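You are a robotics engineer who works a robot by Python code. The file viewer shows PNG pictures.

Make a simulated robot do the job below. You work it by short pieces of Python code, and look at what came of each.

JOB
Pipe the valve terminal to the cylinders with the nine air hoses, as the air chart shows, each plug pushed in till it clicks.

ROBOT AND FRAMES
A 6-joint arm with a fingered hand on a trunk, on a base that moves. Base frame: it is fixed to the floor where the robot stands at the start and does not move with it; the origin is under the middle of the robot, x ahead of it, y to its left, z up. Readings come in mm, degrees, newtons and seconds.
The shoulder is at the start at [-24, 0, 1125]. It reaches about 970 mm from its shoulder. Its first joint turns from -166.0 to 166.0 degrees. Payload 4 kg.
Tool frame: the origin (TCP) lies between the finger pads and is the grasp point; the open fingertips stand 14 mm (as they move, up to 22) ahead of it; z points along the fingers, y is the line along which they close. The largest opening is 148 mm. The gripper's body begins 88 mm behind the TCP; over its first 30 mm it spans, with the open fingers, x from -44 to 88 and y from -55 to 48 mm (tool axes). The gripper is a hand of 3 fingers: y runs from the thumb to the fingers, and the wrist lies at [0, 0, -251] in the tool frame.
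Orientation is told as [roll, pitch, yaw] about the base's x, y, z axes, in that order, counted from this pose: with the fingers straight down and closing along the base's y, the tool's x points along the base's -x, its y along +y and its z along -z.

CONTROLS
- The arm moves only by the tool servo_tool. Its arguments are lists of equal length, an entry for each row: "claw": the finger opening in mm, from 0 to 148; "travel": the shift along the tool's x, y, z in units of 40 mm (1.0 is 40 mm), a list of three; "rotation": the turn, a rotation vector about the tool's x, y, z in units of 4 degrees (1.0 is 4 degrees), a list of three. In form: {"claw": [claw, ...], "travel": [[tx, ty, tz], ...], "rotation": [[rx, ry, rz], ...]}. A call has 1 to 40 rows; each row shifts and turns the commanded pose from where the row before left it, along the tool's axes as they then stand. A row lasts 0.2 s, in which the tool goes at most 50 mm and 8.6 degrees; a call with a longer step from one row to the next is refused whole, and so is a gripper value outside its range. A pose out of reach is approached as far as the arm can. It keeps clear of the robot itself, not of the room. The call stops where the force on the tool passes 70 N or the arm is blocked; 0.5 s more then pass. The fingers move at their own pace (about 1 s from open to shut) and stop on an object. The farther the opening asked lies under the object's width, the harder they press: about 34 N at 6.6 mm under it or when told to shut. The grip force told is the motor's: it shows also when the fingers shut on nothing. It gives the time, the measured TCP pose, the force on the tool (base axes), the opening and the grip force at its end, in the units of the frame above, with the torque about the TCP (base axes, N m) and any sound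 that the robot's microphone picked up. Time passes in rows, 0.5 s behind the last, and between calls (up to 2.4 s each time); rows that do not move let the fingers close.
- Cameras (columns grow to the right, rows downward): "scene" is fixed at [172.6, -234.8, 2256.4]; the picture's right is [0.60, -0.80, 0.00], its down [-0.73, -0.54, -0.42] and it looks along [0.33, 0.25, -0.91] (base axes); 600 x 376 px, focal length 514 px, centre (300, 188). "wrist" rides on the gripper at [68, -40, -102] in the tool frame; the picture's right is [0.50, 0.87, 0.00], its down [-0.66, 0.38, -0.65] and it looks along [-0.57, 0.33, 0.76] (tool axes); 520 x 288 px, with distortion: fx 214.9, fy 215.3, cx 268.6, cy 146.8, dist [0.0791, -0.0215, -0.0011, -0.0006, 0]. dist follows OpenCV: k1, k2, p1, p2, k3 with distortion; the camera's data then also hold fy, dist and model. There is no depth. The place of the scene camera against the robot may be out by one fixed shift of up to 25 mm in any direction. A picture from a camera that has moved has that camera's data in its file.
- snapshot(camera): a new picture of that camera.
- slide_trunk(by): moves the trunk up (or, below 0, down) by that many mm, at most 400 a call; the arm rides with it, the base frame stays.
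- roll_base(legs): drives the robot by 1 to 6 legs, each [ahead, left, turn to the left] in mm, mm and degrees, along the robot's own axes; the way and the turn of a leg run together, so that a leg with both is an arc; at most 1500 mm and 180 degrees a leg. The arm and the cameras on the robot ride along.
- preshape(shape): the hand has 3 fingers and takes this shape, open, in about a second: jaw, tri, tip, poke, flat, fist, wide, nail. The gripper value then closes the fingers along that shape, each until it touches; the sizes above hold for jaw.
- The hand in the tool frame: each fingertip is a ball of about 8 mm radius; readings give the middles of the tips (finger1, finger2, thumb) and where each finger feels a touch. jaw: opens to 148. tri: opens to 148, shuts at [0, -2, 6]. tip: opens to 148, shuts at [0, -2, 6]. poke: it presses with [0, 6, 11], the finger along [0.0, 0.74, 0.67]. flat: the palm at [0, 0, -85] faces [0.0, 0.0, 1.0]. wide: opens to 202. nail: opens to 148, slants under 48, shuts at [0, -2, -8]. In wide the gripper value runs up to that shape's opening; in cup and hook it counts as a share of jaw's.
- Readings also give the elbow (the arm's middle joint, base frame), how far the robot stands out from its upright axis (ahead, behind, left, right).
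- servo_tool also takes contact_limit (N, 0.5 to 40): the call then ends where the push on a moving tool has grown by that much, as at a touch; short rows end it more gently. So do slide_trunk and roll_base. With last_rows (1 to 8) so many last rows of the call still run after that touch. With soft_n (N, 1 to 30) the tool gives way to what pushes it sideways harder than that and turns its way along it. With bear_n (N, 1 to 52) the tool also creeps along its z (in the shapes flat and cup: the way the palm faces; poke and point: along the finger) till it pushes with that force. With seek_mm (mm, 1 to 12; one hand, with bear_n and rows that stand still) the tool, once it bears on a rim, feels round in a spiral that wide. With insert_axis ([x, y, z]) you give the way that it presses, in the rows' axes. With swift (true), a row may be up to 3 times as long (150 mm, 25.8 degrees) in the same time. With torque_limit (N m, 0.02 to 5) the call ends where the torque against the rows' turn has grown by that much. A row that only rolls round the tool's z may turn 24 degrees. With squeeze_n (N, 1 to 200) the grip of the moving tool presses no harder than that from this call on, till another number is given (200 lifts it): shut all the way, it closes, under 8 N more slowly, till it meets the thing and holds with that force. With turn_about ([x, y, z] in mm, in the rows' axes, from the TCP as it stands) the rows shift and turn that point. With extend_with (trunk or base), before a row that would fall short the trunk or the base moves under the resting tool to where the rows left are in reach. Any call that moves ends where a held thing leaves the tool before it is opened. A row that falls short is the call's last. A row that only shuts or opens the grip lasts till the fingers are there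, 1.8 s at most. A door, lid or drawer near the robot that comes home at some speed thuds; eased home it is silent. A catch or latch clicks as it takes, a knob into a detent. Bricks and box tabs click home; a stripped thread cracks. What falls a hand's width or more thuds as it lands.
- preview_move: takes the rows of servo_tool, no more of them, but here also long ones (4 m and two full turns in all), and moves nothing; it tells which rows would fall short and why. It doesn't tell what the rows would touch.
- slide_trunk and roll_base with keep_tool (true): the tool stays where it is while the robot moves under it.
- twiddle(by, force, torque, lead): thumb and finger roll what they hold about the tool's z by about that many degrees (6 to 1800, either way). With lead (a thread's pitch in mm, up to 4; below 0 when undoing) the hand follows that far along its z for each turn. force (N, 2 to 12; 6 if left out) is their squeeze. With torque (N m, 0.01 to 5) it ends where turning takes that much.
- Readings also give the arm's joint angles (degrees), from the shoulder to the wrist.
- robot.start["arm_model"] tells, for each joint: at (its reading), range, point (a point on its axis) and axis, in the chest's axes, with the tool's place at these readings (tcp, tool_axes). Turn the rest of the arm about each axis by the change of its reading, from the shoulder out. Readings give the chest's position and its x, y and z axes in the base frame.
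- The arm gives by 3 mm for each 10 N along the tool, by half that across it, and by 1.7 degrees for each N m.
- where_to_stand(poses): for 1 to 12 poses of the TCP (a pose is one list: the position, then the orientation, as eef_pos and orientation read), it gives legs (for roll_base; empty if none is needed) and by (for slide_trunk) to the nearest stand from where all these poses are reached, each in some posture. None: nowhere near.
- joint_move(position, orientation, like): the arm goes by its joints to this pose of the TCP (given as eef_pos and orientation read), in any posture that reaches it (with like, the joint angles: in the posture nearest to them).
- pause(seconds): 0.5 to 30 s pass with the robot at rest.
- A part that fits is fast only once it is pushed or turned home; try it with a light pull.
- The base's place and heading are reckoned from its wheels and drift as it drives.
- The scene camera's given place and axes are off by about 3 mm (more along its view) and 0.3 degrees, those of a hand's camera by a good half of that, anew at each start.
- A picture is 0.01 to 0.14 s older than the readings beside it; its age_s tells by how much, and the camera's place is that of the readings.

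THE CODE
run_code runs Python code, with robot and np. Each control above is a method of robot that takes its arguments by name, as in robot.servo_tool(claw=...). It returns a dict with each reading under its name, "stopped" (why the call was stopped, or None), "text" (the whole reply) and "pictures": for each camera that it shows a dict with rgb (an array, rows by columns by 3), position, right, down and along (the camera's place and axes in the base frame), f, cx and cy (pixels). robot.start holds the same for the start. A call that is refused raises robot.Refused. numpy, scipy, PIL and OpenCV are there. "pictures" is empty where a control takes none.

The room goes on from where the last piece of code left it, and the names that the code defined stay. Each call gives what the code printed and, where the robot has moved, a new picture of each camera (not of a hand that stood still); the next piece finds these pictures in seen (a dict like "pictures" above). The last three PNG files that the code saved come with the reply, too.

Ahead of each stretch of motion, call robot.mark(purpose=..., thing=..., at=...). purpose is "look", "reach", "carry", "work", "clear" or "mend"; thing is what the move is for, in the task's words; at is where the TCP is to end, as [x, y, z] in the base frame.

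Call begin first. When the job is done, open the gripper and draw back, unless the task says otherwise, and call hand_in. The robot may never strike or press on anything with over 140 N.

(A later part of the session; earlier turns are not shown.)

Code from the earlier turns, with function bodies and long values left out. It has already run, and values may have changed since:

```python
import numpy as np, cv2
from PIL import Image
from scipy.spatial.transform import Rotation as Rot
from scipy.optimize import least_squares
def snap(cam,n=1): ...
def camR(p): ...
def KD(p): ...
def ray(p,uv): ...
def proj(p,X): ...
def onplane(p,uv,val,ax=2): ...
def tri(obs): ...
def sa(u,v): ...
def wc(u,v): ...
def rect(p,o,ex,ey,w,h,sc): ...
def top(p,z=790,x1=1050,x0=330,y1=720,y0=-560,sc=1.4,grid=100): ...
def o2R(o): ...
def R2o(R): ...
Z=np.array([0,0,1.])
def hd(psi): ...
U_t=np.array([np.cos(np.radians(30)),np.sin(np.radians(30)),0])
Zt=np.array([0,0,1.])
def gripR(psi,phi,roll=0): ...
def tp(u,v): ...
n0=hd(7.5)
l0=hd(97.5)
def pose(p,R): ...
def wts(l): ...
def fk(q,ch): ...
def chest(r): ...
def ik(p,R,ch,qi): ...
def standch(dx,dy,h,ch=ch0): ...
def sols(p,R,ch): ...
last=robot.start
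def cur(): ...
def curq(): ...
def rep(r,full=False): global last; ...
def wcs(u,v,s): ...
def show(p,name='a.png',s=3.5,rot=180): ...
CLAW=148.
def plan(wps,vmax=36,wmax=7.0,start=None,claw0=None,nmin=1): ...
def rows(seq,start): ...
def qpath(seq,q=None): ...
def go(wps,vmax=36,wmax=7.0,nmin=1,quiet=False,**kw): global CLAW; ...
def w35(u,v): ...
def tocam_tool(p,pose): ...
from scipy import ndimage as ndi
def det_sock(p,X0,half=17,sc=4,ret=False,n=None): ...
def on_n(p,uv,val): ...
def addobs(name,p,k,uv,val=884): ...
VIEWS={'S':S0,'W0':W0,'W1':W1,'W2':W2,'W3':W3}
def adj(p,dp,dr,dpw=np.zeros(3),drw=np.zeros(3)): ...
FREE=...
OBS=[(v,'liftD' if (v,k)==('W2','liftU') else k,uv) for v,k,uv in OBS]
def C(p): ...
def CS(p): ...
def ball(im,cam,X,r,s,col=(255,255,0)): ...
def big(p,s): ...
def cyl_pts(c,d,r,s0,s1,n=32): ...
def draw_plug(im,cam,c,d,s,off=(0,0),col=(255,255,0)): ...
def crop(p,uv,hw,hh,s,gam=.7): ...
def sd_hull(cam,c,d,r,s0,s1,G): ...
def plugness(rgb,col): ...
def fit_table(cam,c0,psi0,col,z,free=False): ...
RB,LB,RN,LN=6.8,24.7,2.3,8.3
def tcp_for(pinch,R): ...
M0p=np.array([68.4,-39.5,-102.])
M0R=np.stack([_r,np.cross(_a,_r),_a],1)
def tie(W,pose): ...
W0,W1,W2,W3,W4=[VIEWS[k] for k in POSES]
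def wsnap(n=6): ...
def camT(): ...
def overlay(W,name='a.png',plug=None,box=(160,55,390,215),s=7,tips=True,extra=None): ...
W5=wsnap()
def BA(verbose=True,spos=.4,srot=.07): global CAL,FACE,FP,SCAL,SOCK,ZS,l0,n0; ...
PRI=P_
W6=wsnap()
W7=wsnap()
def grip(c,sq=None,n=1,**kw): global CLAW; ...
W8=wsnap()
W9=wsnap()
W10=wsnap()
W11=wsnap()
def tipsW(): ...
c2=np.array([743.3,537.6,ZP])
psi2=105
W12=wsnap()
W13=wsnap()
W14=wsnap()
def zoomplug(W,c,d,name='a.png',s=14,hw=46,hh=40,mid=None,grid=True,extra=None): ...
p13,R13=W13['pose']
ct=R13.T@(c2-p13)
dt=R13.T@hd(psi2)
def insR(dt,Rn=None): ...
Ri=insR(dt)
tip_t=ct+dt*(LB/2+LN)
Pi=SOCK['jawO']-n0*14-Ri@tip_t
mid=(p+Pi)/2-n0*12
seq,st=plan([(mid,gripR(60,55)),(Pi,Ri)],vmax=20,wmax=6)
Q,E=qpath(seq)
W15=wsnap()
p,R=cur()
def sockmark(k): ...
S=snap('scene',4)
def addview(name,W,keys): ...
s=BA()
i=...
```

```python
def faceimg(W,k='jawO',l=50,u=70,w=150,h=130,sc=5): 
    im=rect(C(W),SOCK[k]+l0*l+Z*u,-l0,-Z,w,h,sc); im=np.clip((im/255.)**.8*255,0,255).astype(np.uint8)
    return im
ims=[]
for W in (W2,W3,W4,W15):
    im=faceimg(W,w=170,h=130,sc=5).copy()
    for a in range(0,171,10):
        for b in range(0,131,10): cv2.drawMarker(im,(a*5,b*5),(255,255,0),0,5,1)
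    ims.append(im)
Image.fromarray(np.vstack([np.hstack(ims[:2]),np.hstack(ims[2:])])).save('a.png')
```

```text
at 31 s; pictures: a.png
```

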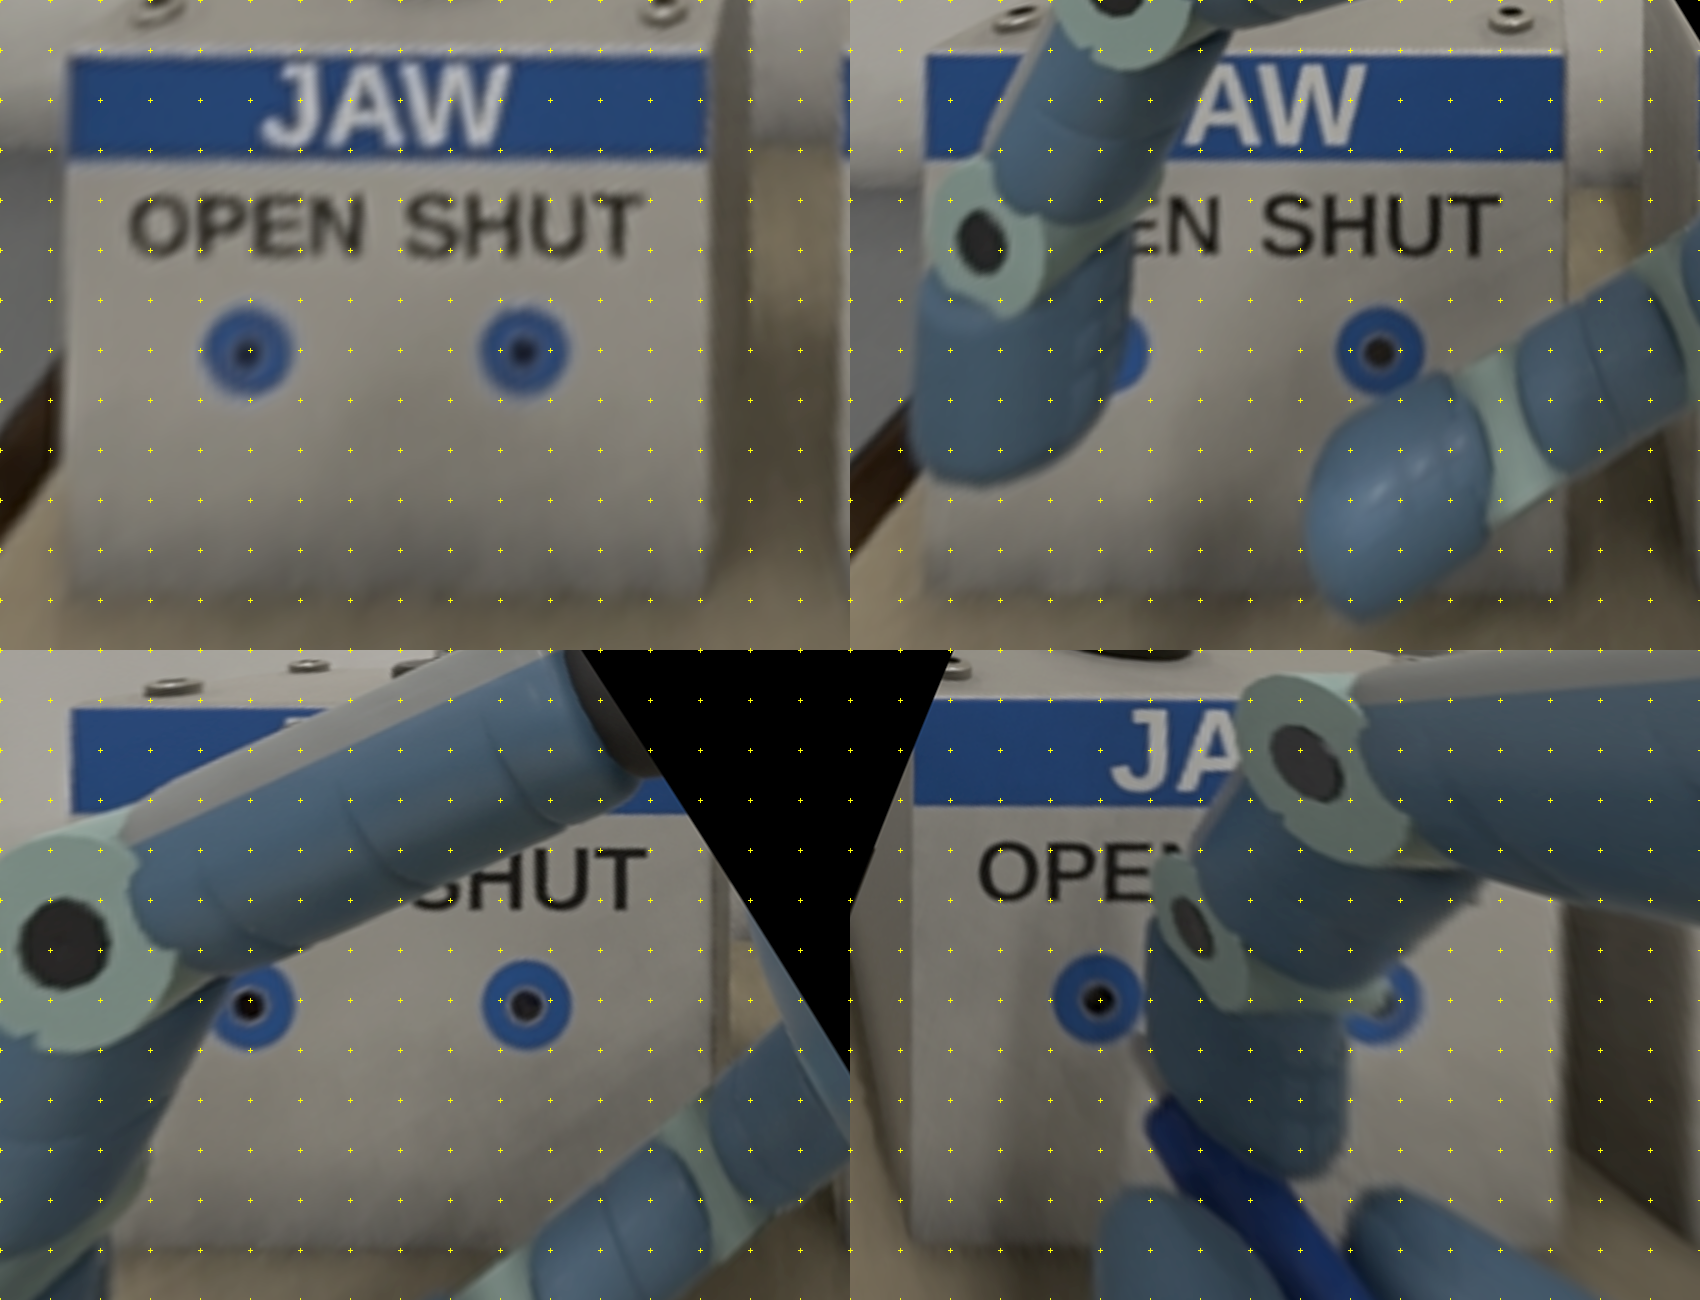

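```python
def fpick(W,u,v,k='jawO',l=50,up=70,sc=5): return proj(C(W),SOCK[k]+l0*(l-u/sc)+Z*(up-v/sc))
NEW={'bandBL':{'W2':fpick(W2,67,160),'W3':fpick(W3,924-850,160),'W4':fpick(W4,71,814-650),'W15':fpick(W15,914-850,805.5-650)},
 'Ocen':{'W2':fpick(W2,159,226),'W15':fpick(W15,1008-850,872-650)},
 'Jtop':{'W2':fpick(W2,316,63),'W15':fpick(W15,1166-850,710.5-650)},
 'Ttr':{'W2':fpick(W2,642,196),'W3':fpick(W3,1499-850,196),'W4':fpick(W4,647,849-650)},
 'bandBR':{'W2':fpick(W2,708,160),'W3':fpick(W3,1564-850,160)},
 'botL':{'W2':fpick(W2,67,592),'W3':fpick(W3,924-850,594),'W15':fpick(W15,912-850,1244-650)}}
FREE.update(NEW)
OBS.append(('W15','jawS',fpick(W15,1378-850,1000-650)))
OBS.append(('W15','liftU',np.array(w35(1221,689))))
for k in ('boxBR','liftBL'): FREE.pop(k)
FREE['boxBR']={'W2':fpick(W2,708,592),'W3':fpick(W3,1564-850,594)}
def onface(k): return lambda S,V,a,F:((F[k]-S['jawO'])@n0-0.0)/.5
PRI+= [onface(k) for k in ('bandBL','Ocen','Jtop','Ttr','bandBR','botL','boxTL','boxBR')]
s=BA(spos=.5); print(camT()['position'])
for k in NEW: print(k,(FP[k]-SOCK['jawO'])@np.stack([n0,l0,Z],1))
i=0
for v,k,uv in OBS:
    if v not in('S','W0','W1'): print(v,k,s.fun[i:i+2]*.4,end='; ')
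    i+=2
for k in FREE:
    for v in FREE[k]:
        if v=='W15': print(k,v,s.fun[i:i+2]*.7)
        i+=2
```

```text
line [  7.37 886.08 829.68] [0.17 1.24 0.63] cost 22.3 270
lat [ 475.75  420.47  320.41  265.46  175.89  138.96  102.03   65.1    28.17   -8.75  -45.68  -82.6  -119.52 -198.7  -253.38 -328.45 -383.41 -475.75]
scene [  7.4    0.24 -11.67   0.12  -0.16   0.07] wrist [-0.17  3.42  3.51 -0.03  0.12 -0.08] [0.37 0.78 1.   0.11 0.09 0.14]
W4 [ 0.23  0.23  0.74  0.03 -0.03  0.  ]
W5 [-0.02  0.23  0.24  0.02 -0.    0.  ]
W15 [ 0.05 -0.35 -0.54 -0.01  0.01  0.02]
W11 [-0.37 -0.08 -1.24 -0.02  0.04  0.01]
W12 [-0.27  0.09 -0.55 -0.01  0.03  0.01]
W14 [ 0.59 -0.49  0.52  0.   -0.03 -0.03]
1L [784.24 551.82 787.36] -37.5
2L [749.19 534.29 787.36] -74.5
boxTL [813.16 620.64 888.86] -0.0
boxBR [829.55 494.22 781.27] 0.0
priors [ 0.08  0.   -0.22  0.9   0.12  0.1  -0.02 -0.01  0.45  0.01 -0.01]
[  64.1  -37.2 -101.6]
bandBL [ 0.4 36.4 38. ]
Ocen [ 0.1 17.9 25.2]
Jtop [  0.1 -13.5  57.5]
Ttr [  0.  -79.2  31. ]
bandBR [  0.  -92.1  38.1]
botL [  0.2  36.7 -49.1]
W2 jawO [ 0. -0.]; W2 jawS [-0.   0.1]; W2 liftD [ 0.1 -0.1]; W3 jawS [ 0.  -0.1]; W4 jawS [0.1 0. ]; W4 jawO [0.1 0.1]; W5 jawS [0.  0.1]; W15 jawO [0.1 0.1]; W11 jawS [-0.3 -0.1]; W12 jawS [-0.2 -0.1]; W14 jawS [0.1 0.3]; W15 jawS [-0.2 -0.2]; W15 liftU [ 0.3 -0.3]; bandBL W15 [-0.3  0.4]
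Ocen W15 [-0.1  0.1]
Jtop W15 [0. 0.]
botL W15 [0.1 0.2]
at 31 s; pictures: none, as the robot has not moved
```

```python
for k,W in dict(W2=W2,W3=W3,W4=W4,W5=W5,W6=W6,W7=W7,W8=W8,W9=W9,W10=W10,W11=W11,W12=W12,W13=W13,W14=W14,W15=W15).items():
    p,R=W['pose']; print(k,R.T@(W['given']-p),end='; ')
im=big(W4,7)
for t in [[19.6,11.2,6],[-19.6,11.2,6],[0,-22.6,6]]: ball(im,camT(),t,8,7)
Image.fromarray(im[500:1400,1200:2600]).save('a.png')
im2=big(W2,3.5)
for t in [[71,41,6],[-71,41,6],[0,-82,6]]: ball(im2,camT(),t,8,3.5)
Image.fromarray(im2).save('c.png')
```

```text
W2 [  68.6  -41.1 -102.4]; W3 [  68.6  -41.5 -101.4]; W4 [  69.7  -37.9 -101.9]; W5 [  70.7  -39.5 -103.6]; W6 [  67.4  -40.3 -100.4]; W7 [  67.6  -40.4 -100.9]; W8 [  67.9  -38.2 -101.3]; W9 [  68.   -38.3 -101.3]; W10 [  68.8  -39.7 -102.6]; W11 [  67.7  -42.3 -101.3]; W12 [  68.1  -40.8 -100.8]; W13 [  68.3  -39.1 -101. ]; W14 [  68.1  -38.1 -100.5]; W15 [  68.1  -38.3 -101.4];
at 31 s; pictures: a.png, c.png
```

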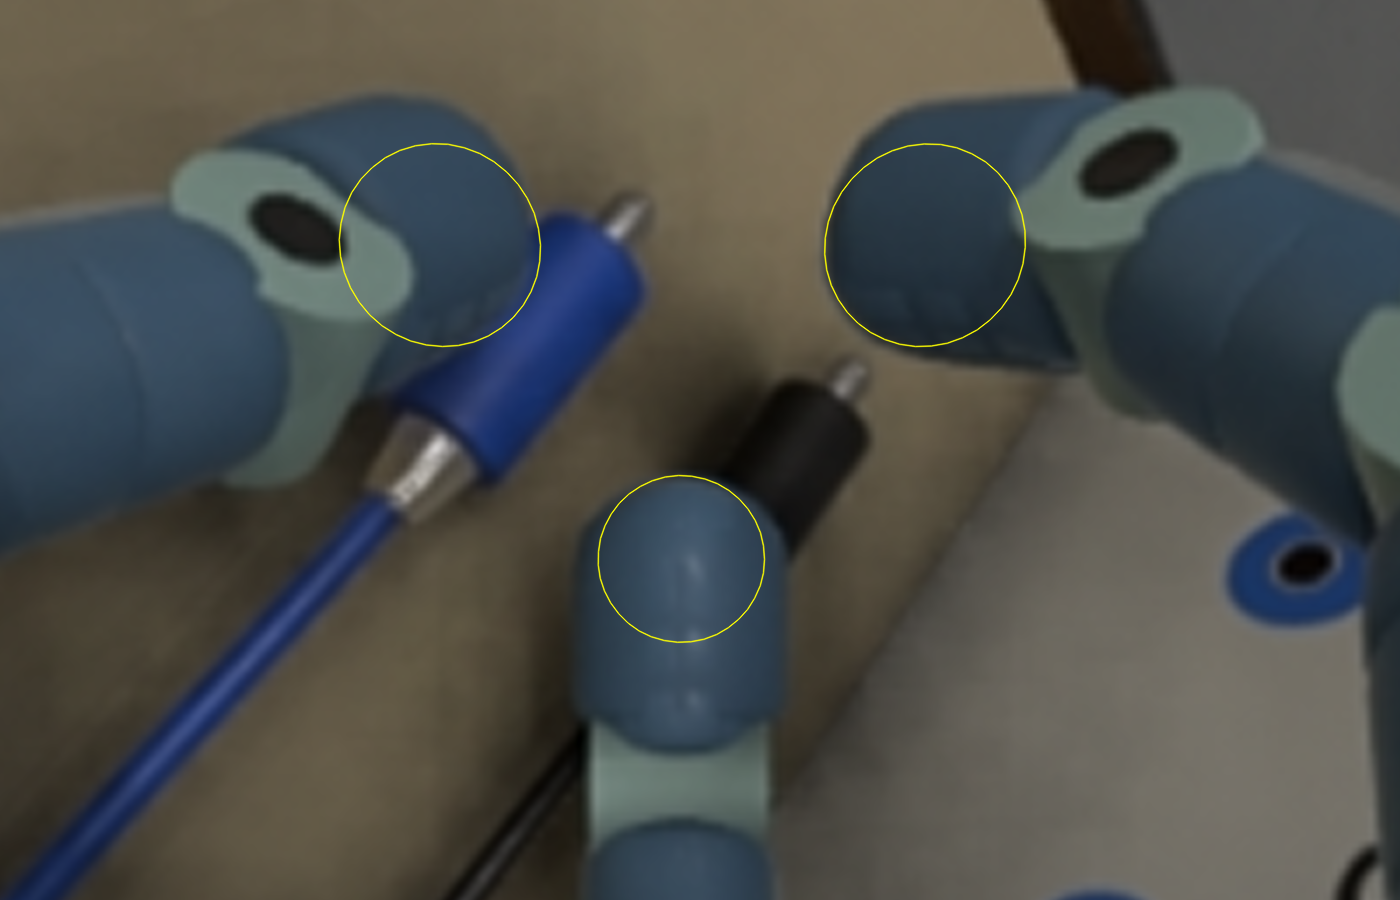

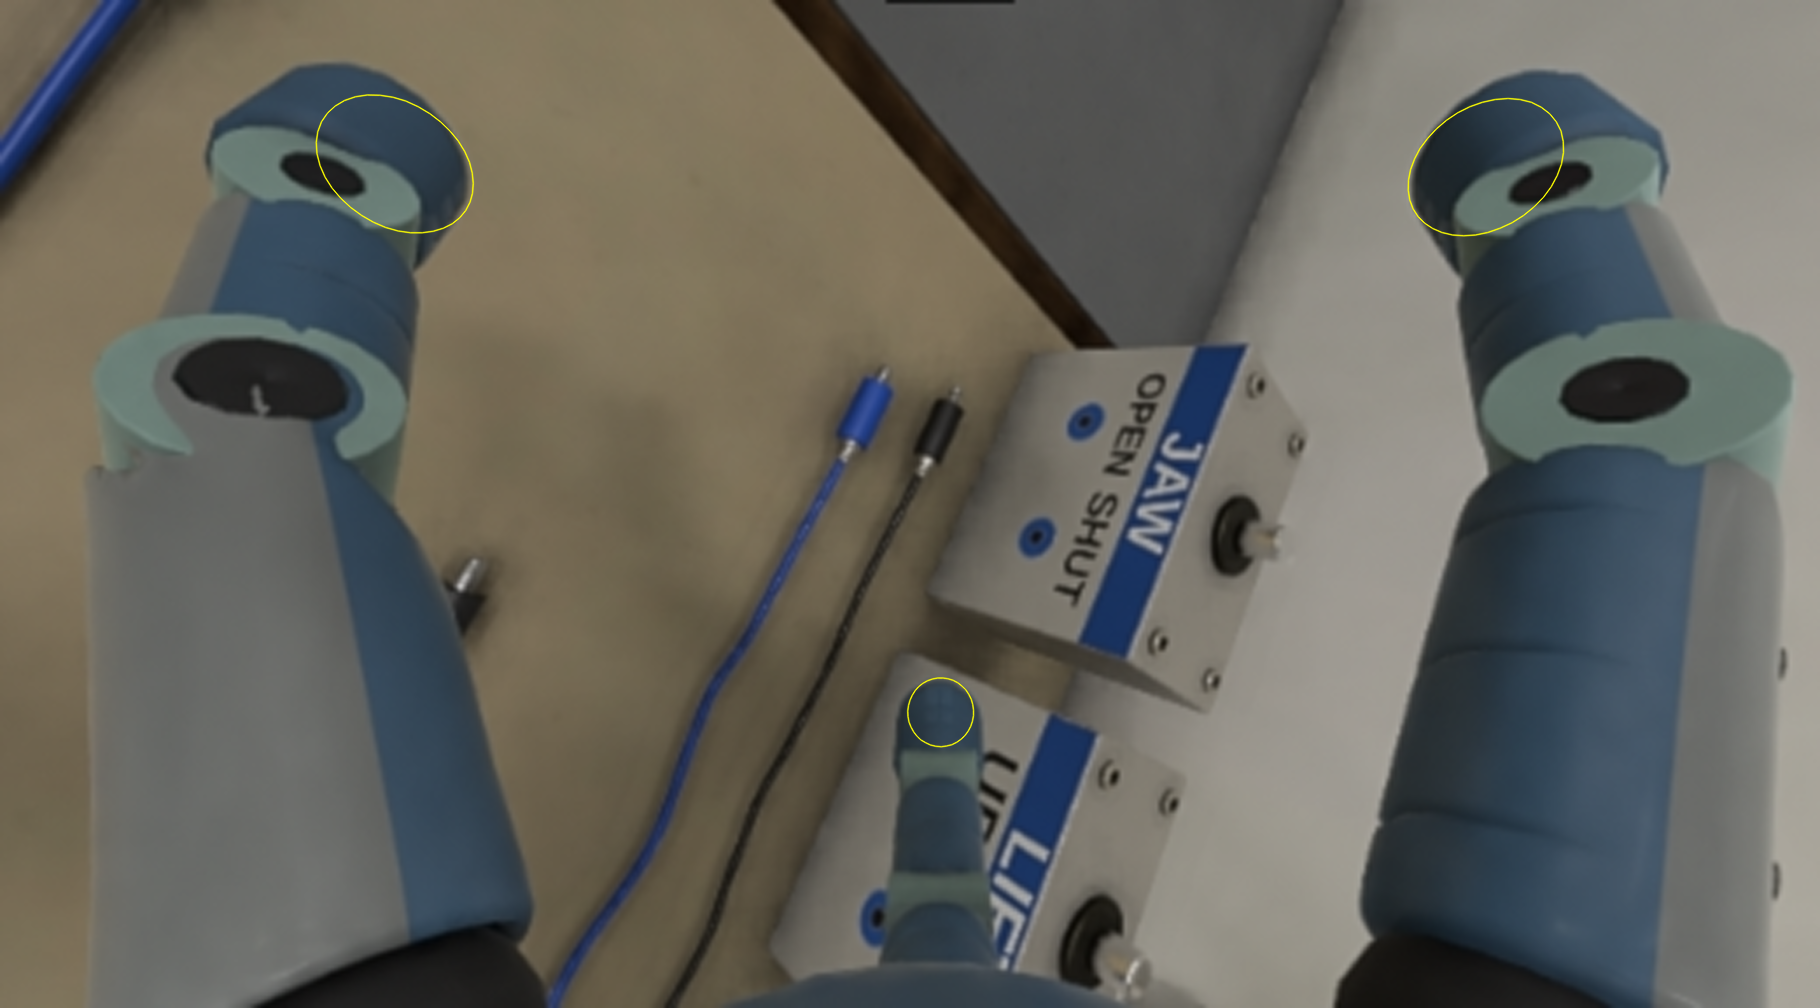

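```python
def tie(W,pose):
    p,R=pose; q=dict(W); q['given']=W.get('given',W['position']); q['position']=.5*(p+R@M0p)+.5*(q['given']-R@[0,0,.4]); q['right'],q['down'],q['along']=(R@M0R).T
    q['pose']=(q['position']-R@M0p,R); q['read']=np.array(p,float); return q
for nm in ['W%d'%i for i in range(16)]:
    W=globals()[nm]; W=tie(W,(W.get('read',W['pose'][0]),W['pose'][1])); globals()[nm]=W
    if nm in VIEWS: VIEWS[nm]=W
s=BA(spos=.5); print(camT()['position'])
DIM=dict(RB=6.8,LB=26.,RN=2.7,LN=8.,RC0=5.2,RC1=3.3,LC=8.5)
def contour(cam,c,d,D=None):
    D=D or DIM; RB,LB,RN,LN,R0c,R1c,LC=[D[k] for k in ('RB','LB','RN','LN','RC0','RC1','LC')]
    v=cam['position']-c; v=v-d*(v@d); dist=np.linalg.norm(v); e=v/dist; b=np.cross(d,e)
    P=[];T=[];L=[]
    def side(r0,r1,s0,s1,n,lab):
        for sg in (1,-1):
            for t in np.linspace(.08,.92,n):
                r=r0+(r1-r0)*t; a=r/dist; rad=e*a+sg*b*np.sqrt(1-a*a)
                P.append(c+d*(s0+(s1-s0)*t)+rad*r); T.append(d*(s1-s0)+rad*(r1-r0)); L.append(lab)
    def arc(r,s,n,lab,amax=66):
        for a in np.radians(np.linspace(-amax,amax,n)):
            P.append(c+d*s+r*(e*np.cos(a)+b*np.sin(a))); T.append(-e*np.sin(a)+b*np.cos(a)); L.append(lab)
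    side(RB,RB,-LB/2,LB/2,22,0); arc(RB,LB/2,15,1); arc(RB,-LB/2,15,2,50)
    side(R1c,R0c,-LB/2-LC,-LB/2-1.5,6,3); side(RN,RN,LB/2+2.6,LB/2+LN-.8,4,4); arc(RN*.75,LB/2+LN,3,5,35); arc(R1c,-LB/2-LC,3,6,25)
    P=np.array(P);T=np.array(T); T/=np.linalg.norm(T,axis=1)[:,None]
    uv=proj(cam,P); t2=proj(cam,P+T*.2)-uv; t2/=np.linalg.norm(t2,axis=1)[:,None]+1e-9
    return uv,np.stack([t2[:,1],-t2[:,0]],1),np.array(L),P
def fingermask(cam,W,tips,P,which=(0,2)):
    p,R=W['pose']; vis=np.ones(len(P),bool); o=cam['position']
    for i in which:
        t=np.array(tips[i],float); rad=np.r_[t[:2],0]; rad=[U_t,np.array([-.866,.5,0]),np.array([0,-1.,0])][i]
        for k,r in [(0,8.7),(.25,10.2),(.5,11),(.75,11.3),(1,11.5),(1.5,12),(2,12)]:
            X=p+R@(t+k*(rad*13-Zt*19))
            u=(P-o); Lr=np.linalg.norm(u,axis=1); u=u/Lr[:,None]; s=u@(X-o); dd=np.linalg.norm(o+u*s[:,None]-X,axis=1)
            vis&=~((dd<r)&(s<Lr+3))
    return vis
def edges(img,uv,N,rng):
    ts=np.arange(-rng,rng+.01,.25); Q=uv[:,None,:]+N[:,None,:]*ts[None,:,None]
    f=np.sqrt(img.astype(np.float32)/255.)*255
    def samp(Q): return np.stack([ndi.map_coordinates(f[...,k],[Q[...,1],Q[...,0]],order=3,mode='nearest',prefilter=True) for k in range(3)],-1)
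    g=samp(Q+N[:,None,:]*.5)-samp(Q-N[:,None,:]*.5)
    y=g@np.array([.3,.59,.11]); G=np.sqrt(y**2+.35*((g[...,2]-y)**2+(g[...,0]-y)**2))
    Gw=G*np.exp(-.5*(ts/(rng*.9))**2); i=np.clip(Gw.argmax(1),1,len(ts)-2); r=np.arange(len(uv))
    for _ in range(3): i=np.clip(i+(G[r,i+1]>G[r,i]).astype(int)-(G[r,i-1]>G[r,i]).astype(int),1,len(ts)-2)
    a,b,c=G[r,i-1],G[r,i],G[r,i+1]; den=a-2*b+c; off=ts[i]+np.clip(np.where(np.abs(den)>1e-6,.5*(a-c)/np.where(np.abs(den)>1e-6,den,1),0),-1,1)*.25
    ok=(b>=a)&(b>=c)
    return uv+N*off[:,None],np.where(ok,np.clip((b-3)/12,0,1),0)
def fitedge(W,x0,model,prior,tips=None,rngs=(3,2.5,2,1.5,1.5),which=(0,2),cam=None):
    cam=cam or C(W); x=np.array(x0,float)
    for rng in rngs:
        c,d,D=model(x); uv,N,L,P=contour(cam,c,d,D); E,w=edges(W['rgb'],uv,N,rng)
        if tips is not None: w=w*fingermask(cam,W,tips,P,which)
        w=w*np.array([1,1,1,.7,.7,.6,.6])[L]
        def f(x):
            c,d,D=model(x); u=contour(cam,c,d,D)[0]; return np.r_[((u-E)*N).sum(1)*w/.35,prior(x)]
        s=least_squares(f,x,loss='cauchy',f_scale=1.5); x=s.x
    sd=np.sqrt(np.diag(np.linalg.pinv(s.jac.T@s.jac)))
    return x,sd,(E,w,s.fun[:len(w)])
def draw_plug(im,cam,c,d,s,off=(0,0),col=(255,255,0)):
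    D=DIM
    for r0,r1,s0,s1 in [(D['RB'],D['RB'],-D['LB']/2,D['LB']/2),(D['RN'],D['RN'],D['LB']/2,D['LB']/2+D['LN']),(D['RC1'],D['RC0'],-D['LB']/2-D['LC'],-D['LB']/2)]:
        A=cyl_pts(c,d,r0,s0,s1)[0]; B=cyl_pts(c,d,r1,s0,s1)[1]; uv=(proj(cam,np.vstack([A,B]))+.5-np.array(off))*s-.5
        h=cv2.convexHull(np.round(uv*4).astype(np.int32)); cv2.polylines(im,[h],True,col,1,cv2.LINE_AA,2)
def drawE(info):
    def f(im,cam,s,off=(0,0)):
        for e,w in zip(info[0],info[1]):
            if w>.05: cv2.circle(im,tuple(np.round((e+.5-np.array(off))*s-.5).astype(int).tolist()),1+int(2*w),(0,255,0),-1)
    return f
ZP=787.3; ZT=780.5
keys=list(DIM); tl=[]
for W,c0,ps,tp_ in [(W7,[747.3,537.6],108,[[19,11,6],[-19,11,6],[0,-22,6]]),(W5,[749.2,533.8],97.2,[[18,10,6],[-18,10,6],[0,-21,6]]),(W12,[743.8,537],105,[[16,10,5.4],[-15.5,10,5],[.5,-18,5]])]:
    x0=np.r_[c0,ps,[DIM[k] for k in keys]]
    x,sd,info=fitedge(W,x0,lambda x:(np.r_[x[:2],ZP],hd(x[2]),dict(zip(keys,x[3:]))),lambda x:(x[3:]-x0[3:])/1.,tp_)
    with np.printoptions(precision=2): print(x,sd)
    cam=C(W); im,off=crop(cam,proj(cam,np.r_[x[:2],ZP]),28,38,10); draw_plug(im,cam,np.r_[x[:2],ZP],hd(x[2]),10,off); drawE(info)(im,cam,10,off); tl.append(im)
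Image.fromarray(np.hstack(tl)).save('a.png')
```

```text
line [  7.47 886.24 829.99] [0.17 1.24 0.62] cost 17.8 270
lat [ 474.04  418.9   319.    263.99  174.55  137.64  100.73   63.81   26.9   -10.01  -46.93  -83.85 -120.76 -199.94 -254.7  -329.69 -384.64 -477.03]
scene [  7.7    1.25 -11.42   0.1   -0.14  -0.02] wrist [-0.27  3.59  3.6   0.    0.16 -0.14] [0.37 0.79 0.99 0.11 0.09 0.14]
W4 [-0.08 -0.06  0.06  0.   -0.    0.  ]
W5 [-0.26  0.14 -0.44 -0.    0.03  0.01]
W15 [-0.18 -0.24 -0.67 -0.01  0.02  0.01]
W11 [-0.2   0.19 -0.19 -0.    0.01  0.01]
W12 [-0.08  0.15  0.01  0.    0.    0.01]
W14 [ 0.59 -0.65  0.39 -0.   -0.03 -0.04]
1L [783.81 551.7  787.43] -37.4
2L [748.7  534.24 787.43] -74.4
boxTL [812.57 620.43 888.95] 0.1
boxBR [828.87 494.11 781.74] -0.2
priors [ 0.18 -0.01 -0.24  0.72  0.05  0.1  -0.07 -0.    0.35  0.07 -0.01]
[  63.9  -37.2 -101.6]
[746.64 535.4  109.     6.52  26.59   0.9    8.43   4.39   1.02   6.83] [0.04 0.06 0.28 0.04 0.11 0.14 0.26 0.45 0.31 0.22]
[749.27 533.11  97.9    6.62  27.05   0.83   9.01   4.14   2.5    7.25] [0.05 0.07 0.29 0.05 0.13 0.14 0.45 0.31 0.33 0.32]
[742.45 534.04 104.28   6.91  26.95   0.77   8.82   4.44   0.02   5.47] [0.09 0.14 0.44 0.1  0.15 0.2  0.34 0.41 0.27 0.2 ]
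at 31 s; pictures: a.png
```

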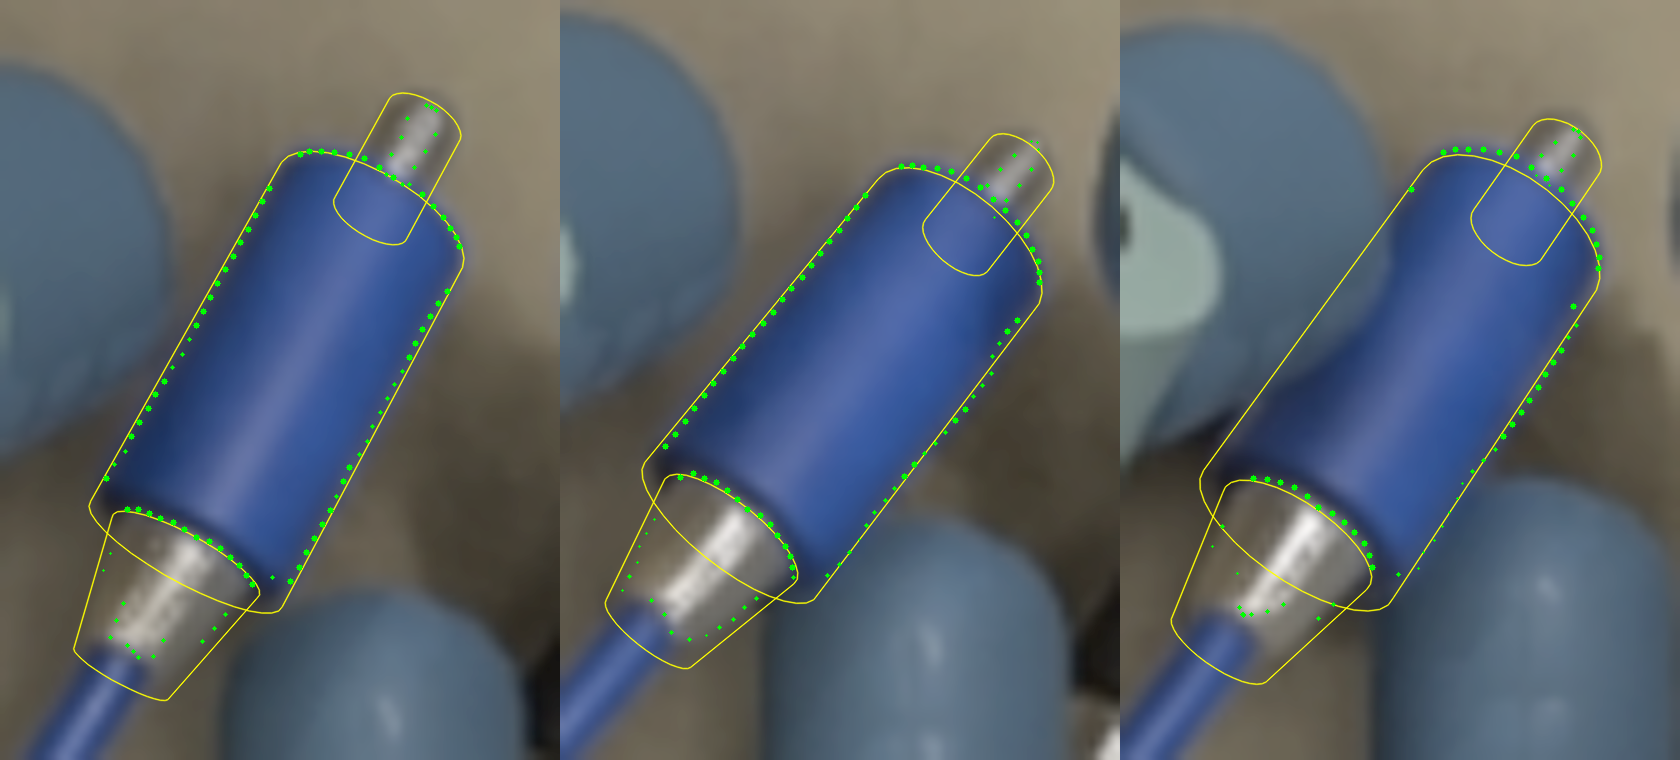

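```python
def contour(cam,c,d,D=None):
    D=D or DIM; RB,LB,R0c,LC=[D[k] for k in ('RB','LB','RC0','LC')]
    v=cam['position']-c; back=(cam['position']-(c-d*LB/2))@d<0; v=v-d*(v@d); dist=np.linalg.norm(v); e=v/dist; b=np.cross(d,e)
    P=[];T=[];L=[]
    for sg in (1,-1):
        for t in np.linspace(.08,.92,22):
            a=RB/dist; rad=e*a+sg*b*np.sqrt(1-a*a); P.append(c+d*LB*(t-.5)+rad*RB); T.append(d); L.append(0)
    def arc(r,s,n,lab,amax=66):
        for a in np.radians(np.linspace(-amax,amax,n)):
            P.append(c+d*s+r*(e*np.cos(a)+b*np.sin(a))); T.append(-e*np.sin(a)+b*np.cos(a)); L.append(lab)
    arc(RB,LB/2,15,1); arc(R0c,-LB/2,15,2,62); arc(2.,-LB/2-LC,3,6,35)
    P=np.array(P);T=np.array(T)
    uv=proj(cam,P); t2=proj(cam,P+T*.2)-uv; t2/=np.linalg.norm(t2,axis=1)[:,None]+1e-9
    return uv,np.stack([t2[:,1],-t2[:,0]],1),np.array(L),P
keys=['RB','LB','LC']; tl=[]
for W,c0,ps,tp_ in [(W7,[746.6,535.4],109,[[19,11,6],[-19,11,6],[0,-22,6]]),(W5,[749.2,533.1],97.9,[[18,10,6],[-18,10,6],[0,-21,6]]),(W12,[742.5,534],104,[[16,10,5.4],[-15.5,10,5],[.5,-18,5]])]:
    x0=np.r_[c0,ps,[DIM[k] for k in keys]]
    x,sd,info=fitedge(W,x0,lambda x:(np.r_[x[:2],ZP],hd(x[2]),{**DIM,**dict(zip(keys,x[3:]))}),lambda x:(x[3:]-x0[3:])/1.,tp_)
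    with np.printoptions(precision=2): print(x,sd)
    x2,sd,info=fitedge(W,np.r_[x[:3],0],lambda y:(np.r_[y[:2],ZP],hd(y[2])*np.cos(np.radians(y[3]))+Z*np.sin(np.radians(y[3])),{**DIM,**dict(zip(keys,x[3:]))}),lambda x:[],tp_)
    with np.printoptions(precision=2): print('  free pitch',x2,sd)
```

```text
[746.57 535.58 109.08   6.52  26.19   7.51] [0.04 0.06 0.35 0.04 0.11 0.24]
  free pitch [746.57 535.57 109.    -0.16] [0.04 0.06 0.4  0.52]
[749.24 533.42  98.01   6.64  26.41   7.74] [0.06 0.06 0.42 0.05 0.13 0.34]
  free pitch [749.24 533.41  97.96  -0.16] [0.05 0.08 0.39 0.53]
[742.45 534.55 104.15   6.85  26.23   7.35] [0.08 0.11 0.48 0.08 0.16 0.26]
  free pitch [742.45 534.53 104.12  -0.14] [0.07 0.09 0.42 0.49]
at 31 s; pictures: none, as the robot has not moved
```

```python
DIM.update(RB=6.65,LB=26.3,LC=7.5,RN=2.6,LN=8.0)
RB,LB,LN=6.65,26.3,8.0
G55=gripR(0,55)   # tool -> (fwd,left,up) of the nominal grip
def dvec(yaw,pit): return hd(yaw)*np.cos(np.radians(pit))+Z*np.sin(np.radians(pit))
def fithand(W,tips,x0=None,verbose=True,up0=-3.0,starts=None):
    p,R=W['pose']; A=R@G55.T; tp=np.array(tips)@G55.T; mid=(tp[1]+tp[2])/2
    def model(x): 
        d=dvec(x[3],x[4]); return p+A@(mid+np.array([0,x[1],x[2]])+d*x[0]),A@d,DIM
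    def prior(x): return np.r_[(x[0]-6)/5,x[1]/.7,(x[2]-up0)/1.2,x[3]/25,x[4]/25]
    best=None
    for st in ([x0] if x0 is not None else (starts or [[6,0,-3,0,0],[4,0,-3,0,0],[6,0,-3,8,12],[6,0,-3,-8,0],[6,0,-3,-8,12],[6,0,-3,0,10],[8,0,-3,0,0]])):
        x,sd,info=fitedge(W,st,model,prior,tips)
        sc=(info[1]/(1+(info[2]/1.5)**2)).sum()-.5*(prior(x)**2).sum()
        if best is None or sc>best[0]: best=(sc,x,sd,info)
    sc,x,sd,info=best; c,d,_=model(x)
    if verbose:
        with np.printoptions(precision=1): print('hand fit [ahead,left,up,yaw,pitch]',x,'sd',sd,'score',round(sc,1))
    return dict(x=x,c=c,d=d,ct=R.T@(c-p),dt=R.T@d,info=info)
H14=fithand(W14,[[10.6,6.0,2.9],[-12.7,8.0,5.1],[0.3,-15.0,4.6]])
H13=fithand(W13,[[10.1,5.3,3.2],[-11.3,8.0,4.2],[0.3,-14.7,4.3]]); print(H13['c'],H13['d'])
H=fithand(W15,last['fingertips'])
def both(*fs):
    def f(*a):
        for g in fs: g(*a)
    return f
zoomplug(W15,H['c'],H['d'],s=11,hw=42,hh=48,mid=proj(C(W15),H['c']+H['d']*12),extra=both(sockmark('jawO'),drawE(H['info'])))
B=lambda: np.stack([n0,l0,Z],1)
print('nose - socket (n,l,z)',(H['c']+H['d']*(LB/2+LN)-SOCK['jawO'])@B(),'dir',H['d']@B()*57.3)
```

```text
hand fit [ahead,left,up,yaw,pitch] [ 4.4 -0.1 -3.1  1.5  1.2] sd [0.5 0.5 0.7 0.8 0.9] score 30.7
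hand fit [ahead,left,up,yaw,pitch] [ 3.7 -0.2 -2.6  1.6 -0.8] sd [0.6 0.5 0.7 0.8 1.1] score 27.0
[743.4 536.1 787.4] [-0.3  1.  -0. ]
hand fit [ahead,left,up,yaw,pitch] [ 5.2 -0.  -2.9  7.4 12.2] sd [0.5 0.5 0.6 1.1 1.3] score 29.8
crop off (229, 59) scale 11
nose - socket (n,l,z) [-14.8   2.7   7. ] dir [55.7  5.4 12.4]
at 31 s; pictures: a.png
```

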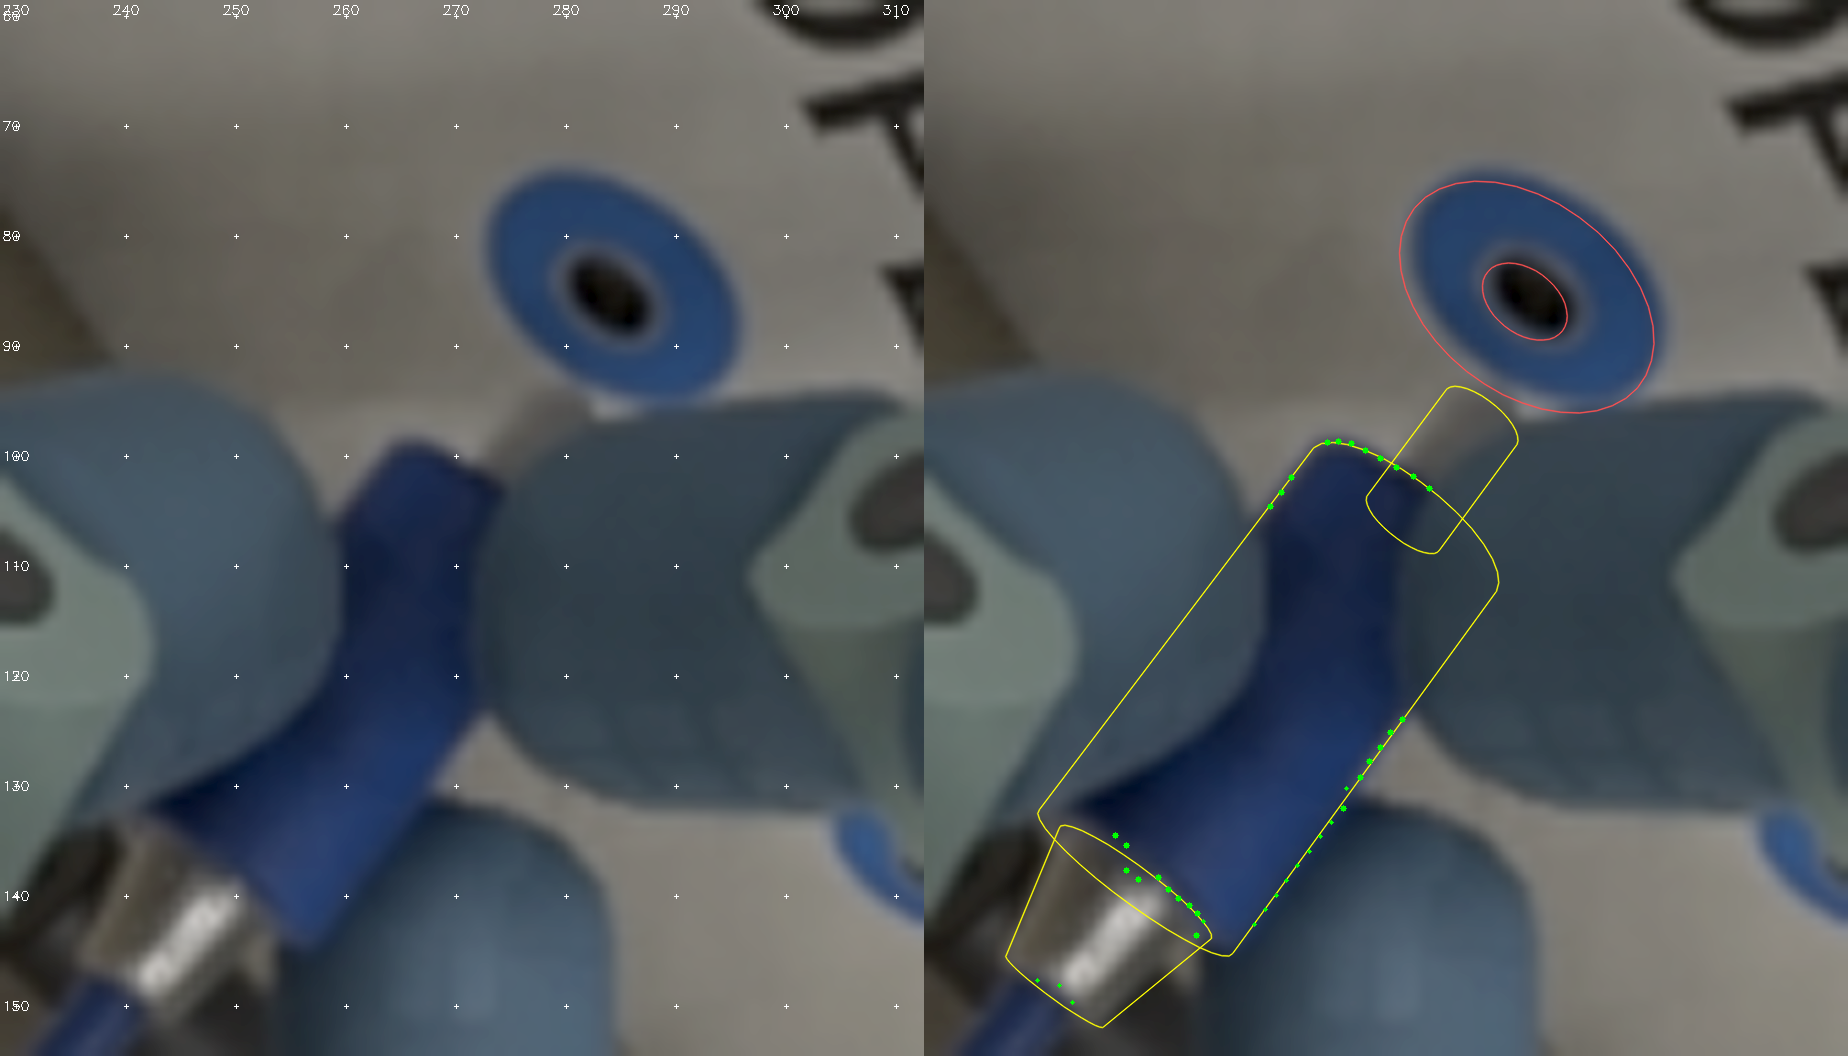

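```python
def sock_local(W,k,guess=None):
    cam=C(W); X0=SOCK[k] if guess is None else guess
    # fit the ring's outer edge and the dark hole, leaving out what fingers or plug hide
    x=np.zeros(2)
    t=np.linspace(0,2*np.pi,48,endpoint=False)[:,None]; ring=np.cos(t)*l0+np.sin(t)*Z; tan=-np.sin(t)*l0+np.cos(t)*Z
    v=X0-cam['position']; v/=np.linalg.norm(v); a=np.cross(v,Z); a/=np.linalg.norm(a); b=np.cross(a,v); x=np.zeros(3)
    pos=lambda x:X0+a*x[0]+b*x[1]+v*x[2]
    img=W['rgb'].astype(float)
    for rng in (4,3,2,1.5):
        P=pos(x)+RING*ring; uv=proj(cam,P); t2=proj(cam,P+tan*.2)-uv; t2/=np.linalg.norm(t2,axis=1)[:,None]; N=np.stack([t2[:,1],-t2[:,0]],1)
        N*=np.sign(((uv-proj(cam,pos(x)))*N).sum(1))[:,None]
        E,w=edges(W['rgb'],uv,N,rng)
        def col(Q): return np.stack([ndi.map_coordinates(img[...,j],[Q[:,1],Q[:,0]],order=1,mode='nearest') for j in range(3)],1)
        o=col(E+N*2.2); i=col(E-N*2.2)
        w=w*((o[:,2]-o[:,0])/(o.sum(1)+1)<.035)*((i[:,2]-i[:,0])/(i.sum(1)+1)>.2)*(o[:,0]>i[:,0]*1.6)
        s=least_squares(lambda x:np.r_[((proj(cam,pos(x)+RING*ring)-E)*N).sum(1)*w/.3,x[2]/.8,x[:2]/3],x,loss='cauchy'); x=s.x
    return pos(x),int((w>.3).sum()),(E,w)
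RING=8.9
X,n,inf=sock_local(W15,'jawO'); print((X-SOCK['jawO'])@B(),n)
def rot_to(d,dn):
    ax=np.cross(d,dn); s=np.linalg.norm(ax); return Rot.from_rotvec(ax/max(s,1e-9)*np.arctan2(s,d@dn)).as_matrix()
def relmove(W,wps,**kw):
    # waypoints are reckoned from the picture's own pose; they are run as moves relative to it
    global CLAW
    seq,st=plan(wps,kw.pop('vmax',6),kw.pop('wmax',4),start=W['pose'],nmin=kw.pop('nmin',1))
    r=robot.servo_tool(**rows(seq,st),**kw); CLAW=seq[-1][2]; return rep(r)
p,R=W15['pose']; dn=n0*np.cos(np.radians(6))+Z*np.sin(np.radians(6))
Rn=rot_to(H['d'],dn)@R; nose_t=H['ct']+H['dt']*(LB/2+LN); Pn=X-dn*4-Rn@nose_t
robot.mark(purpose='carry',thing='blue air hose, left plug to JAW OPEN',at=[float(x) for x in Pn])
relmove(W15,[(Pn,Rn)],vmax=5,wmax=3)
def look(k,x0=None,name='a.png'):
    W=wsnap(); H=fithand(W,last['fingertips'],starts=x0); X,n,inf=sock_local(W,k); H['X']=X; H['W']=W
    SOCK['_']=X
    zoomplug(W,H['c'],H['d'],name,s=11,hw=42,hh=48,mid=proj(C(W),H['c']+H['d']*8),extra=both(sockmark('_'),drawE(H['info']),drawE(inf))); del SOCK['_']
    print('socket local off',(X-SOCK[k])@B(),n,'| nose - socket',(H['c']+H['d']*(LB/2+LN)-X)@B(),'dir',H['d']@B()*57.3)
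    return H
H=look('jawO')
```

```text
[ 1.1 -0.2  0.2] 41
t 32.2 p [790.6, 581.9, 836.9] o [30.1, 40.5, -138.3] F [-0.4, -1.5, -0.8] w 17.1 ff 2.8 tips [[10.6, 4.3, 3.7], [-12.7, 8.0, 5.1], [0.3, -15.0, 4.6]] q [-52.  65.   0.  66.  97. -41.  -5.] stop None ['touch: [-, [-10.9, 0.3, 7.6], [-2.7, -10.9, 6.9]]', "joints allow a turn about the tool's z of: [170.0, -160.0]"]
hand fit [ahead,left,up,yaw,pitch] [ 5.9 -0.1 -4.1  9.1 16.6] sd [0.5 0.5 0.7 1.4 1.8] score 28.7
crop off (225, 63) scale 11
socket local off [ 0.3 -0.1 -0.1] 27 | nose - socket [-2.   0.4 -0.3] dir [56.3  1.7 10.4]
at 32 s; pictures: scene, wrist, a.png
```

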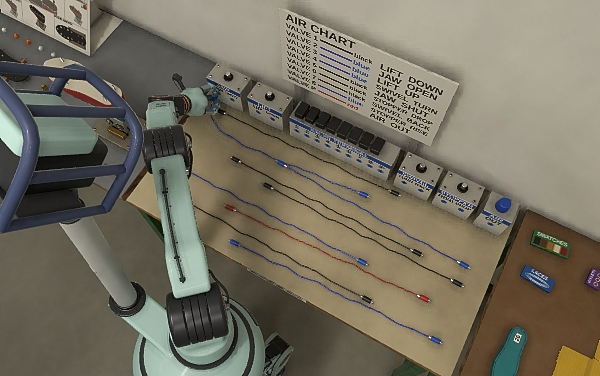

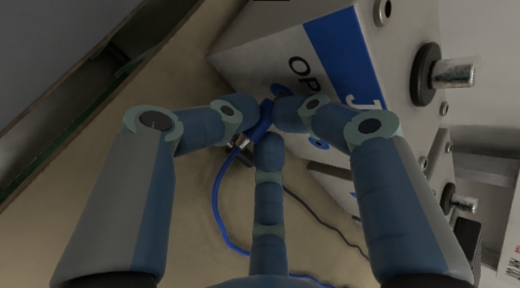

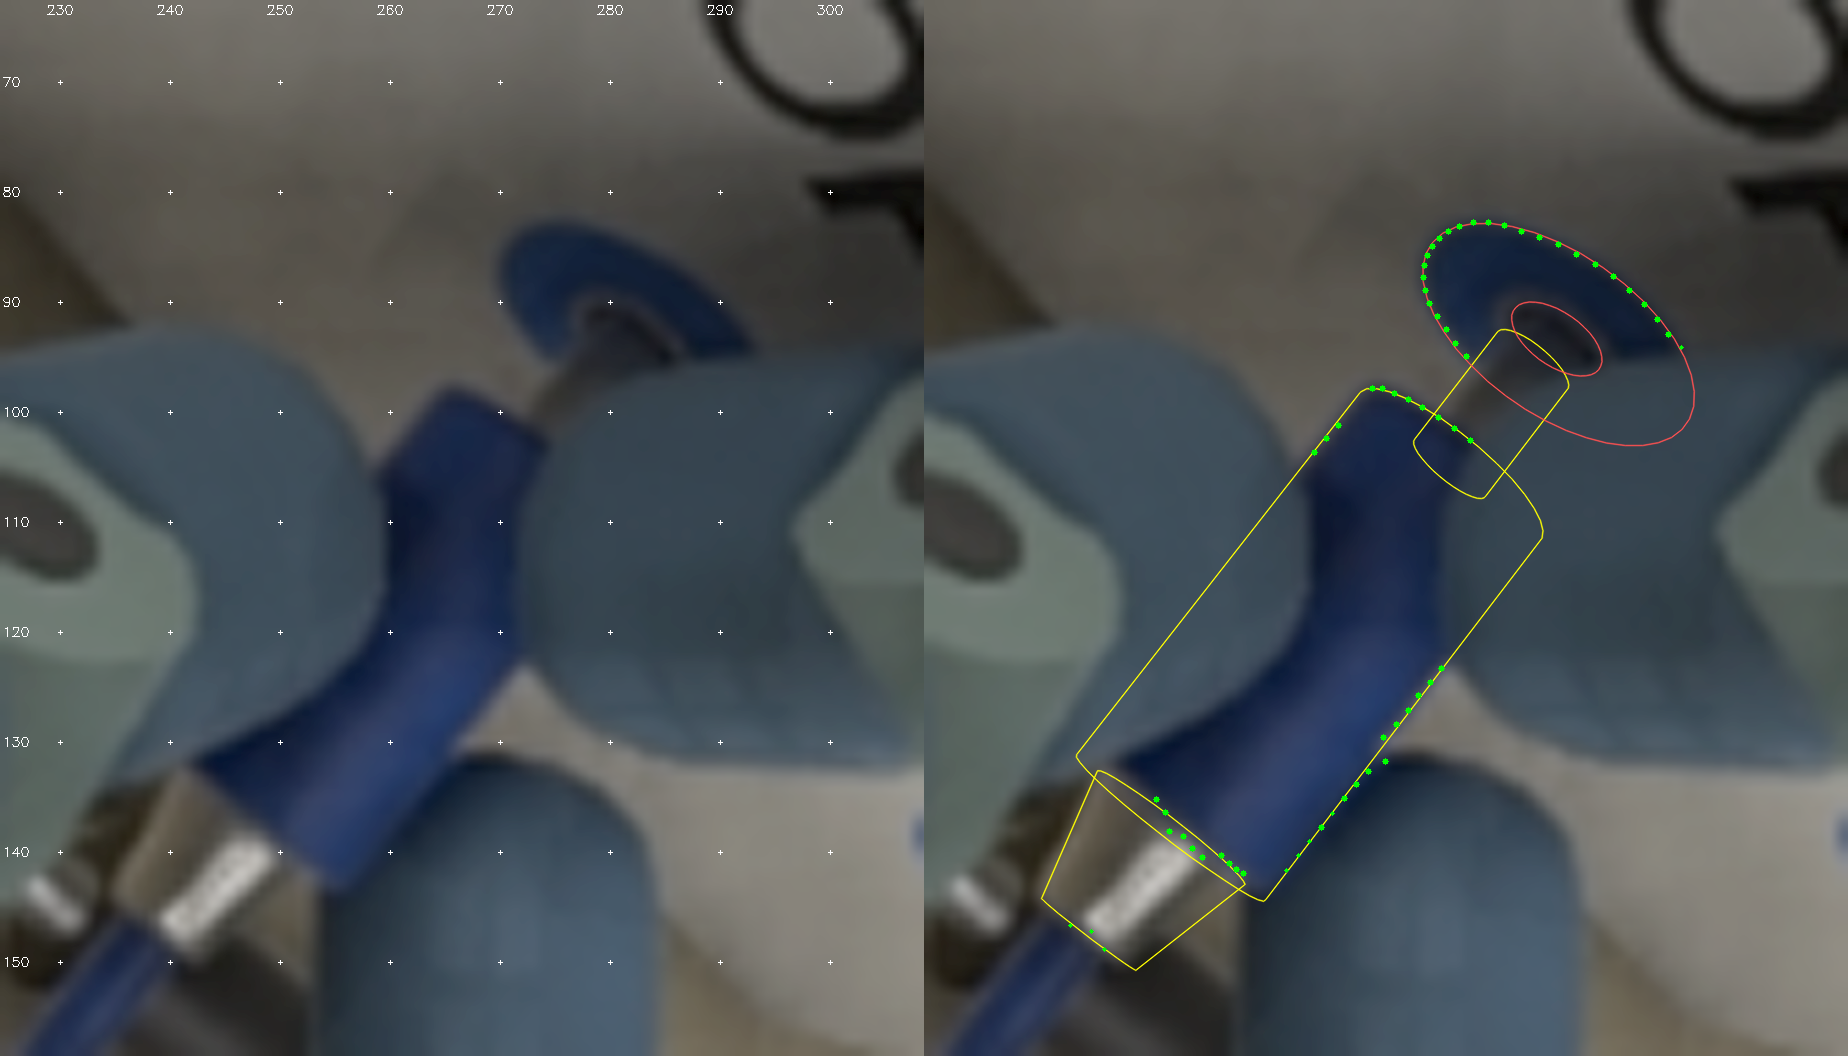

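```python
p,R=H['W']['pose']; Pn=p+n0*5.5-l0*.4+Z*.6
robot.mark(purpose='work',thing='blue air hose, left plug into JAW OPEN',at=[float(x) for x in Pn])
relmove(H['W'],[(Pn,R)],vmax=1.5,contact_limit=3)
H=look('jawO',[H['x'],H['x']+[-2,0,0,0,0],H['x']+[0,0,0,-3,-5]])
```

```text
t 33.6 p [793.7, 581.7, 839.3] o [30.0, 40.5, -138.2] F [0.1, -0.2, 0.2] w 15.6 ff 0.0 tips [[13.5, 8.1, 5.2], [-13.6, 7.0, 5.3], [-0.1, -14.8, 6.2]] q [-52.  65.   0.  66.  97. -41.  -5.] stop stopped in row 5: the held thing left the tool; the commanded pose is now the measured one ["joints allow a turn about the tool's z of: [170.0, -160.0]", 'stopped in row 5: the held thing left the tool; the commanded pose is now the measured one']
hand fit [ahead,left,up,yaw,pitch] [ 6.2  2.9 -3.6  5.9 25. ] sd [1.  0.8 1.4 5.2 7.2] score 13.3
crop off (225, 61) scale 11
socket local off [ 0.4  0.2 -0.1] 24 | nose - socket [0.6 1.3 4. ] dir [54.2 -1.3 18.5]
at 34 s; pictures: scene, wrist, a.png
```

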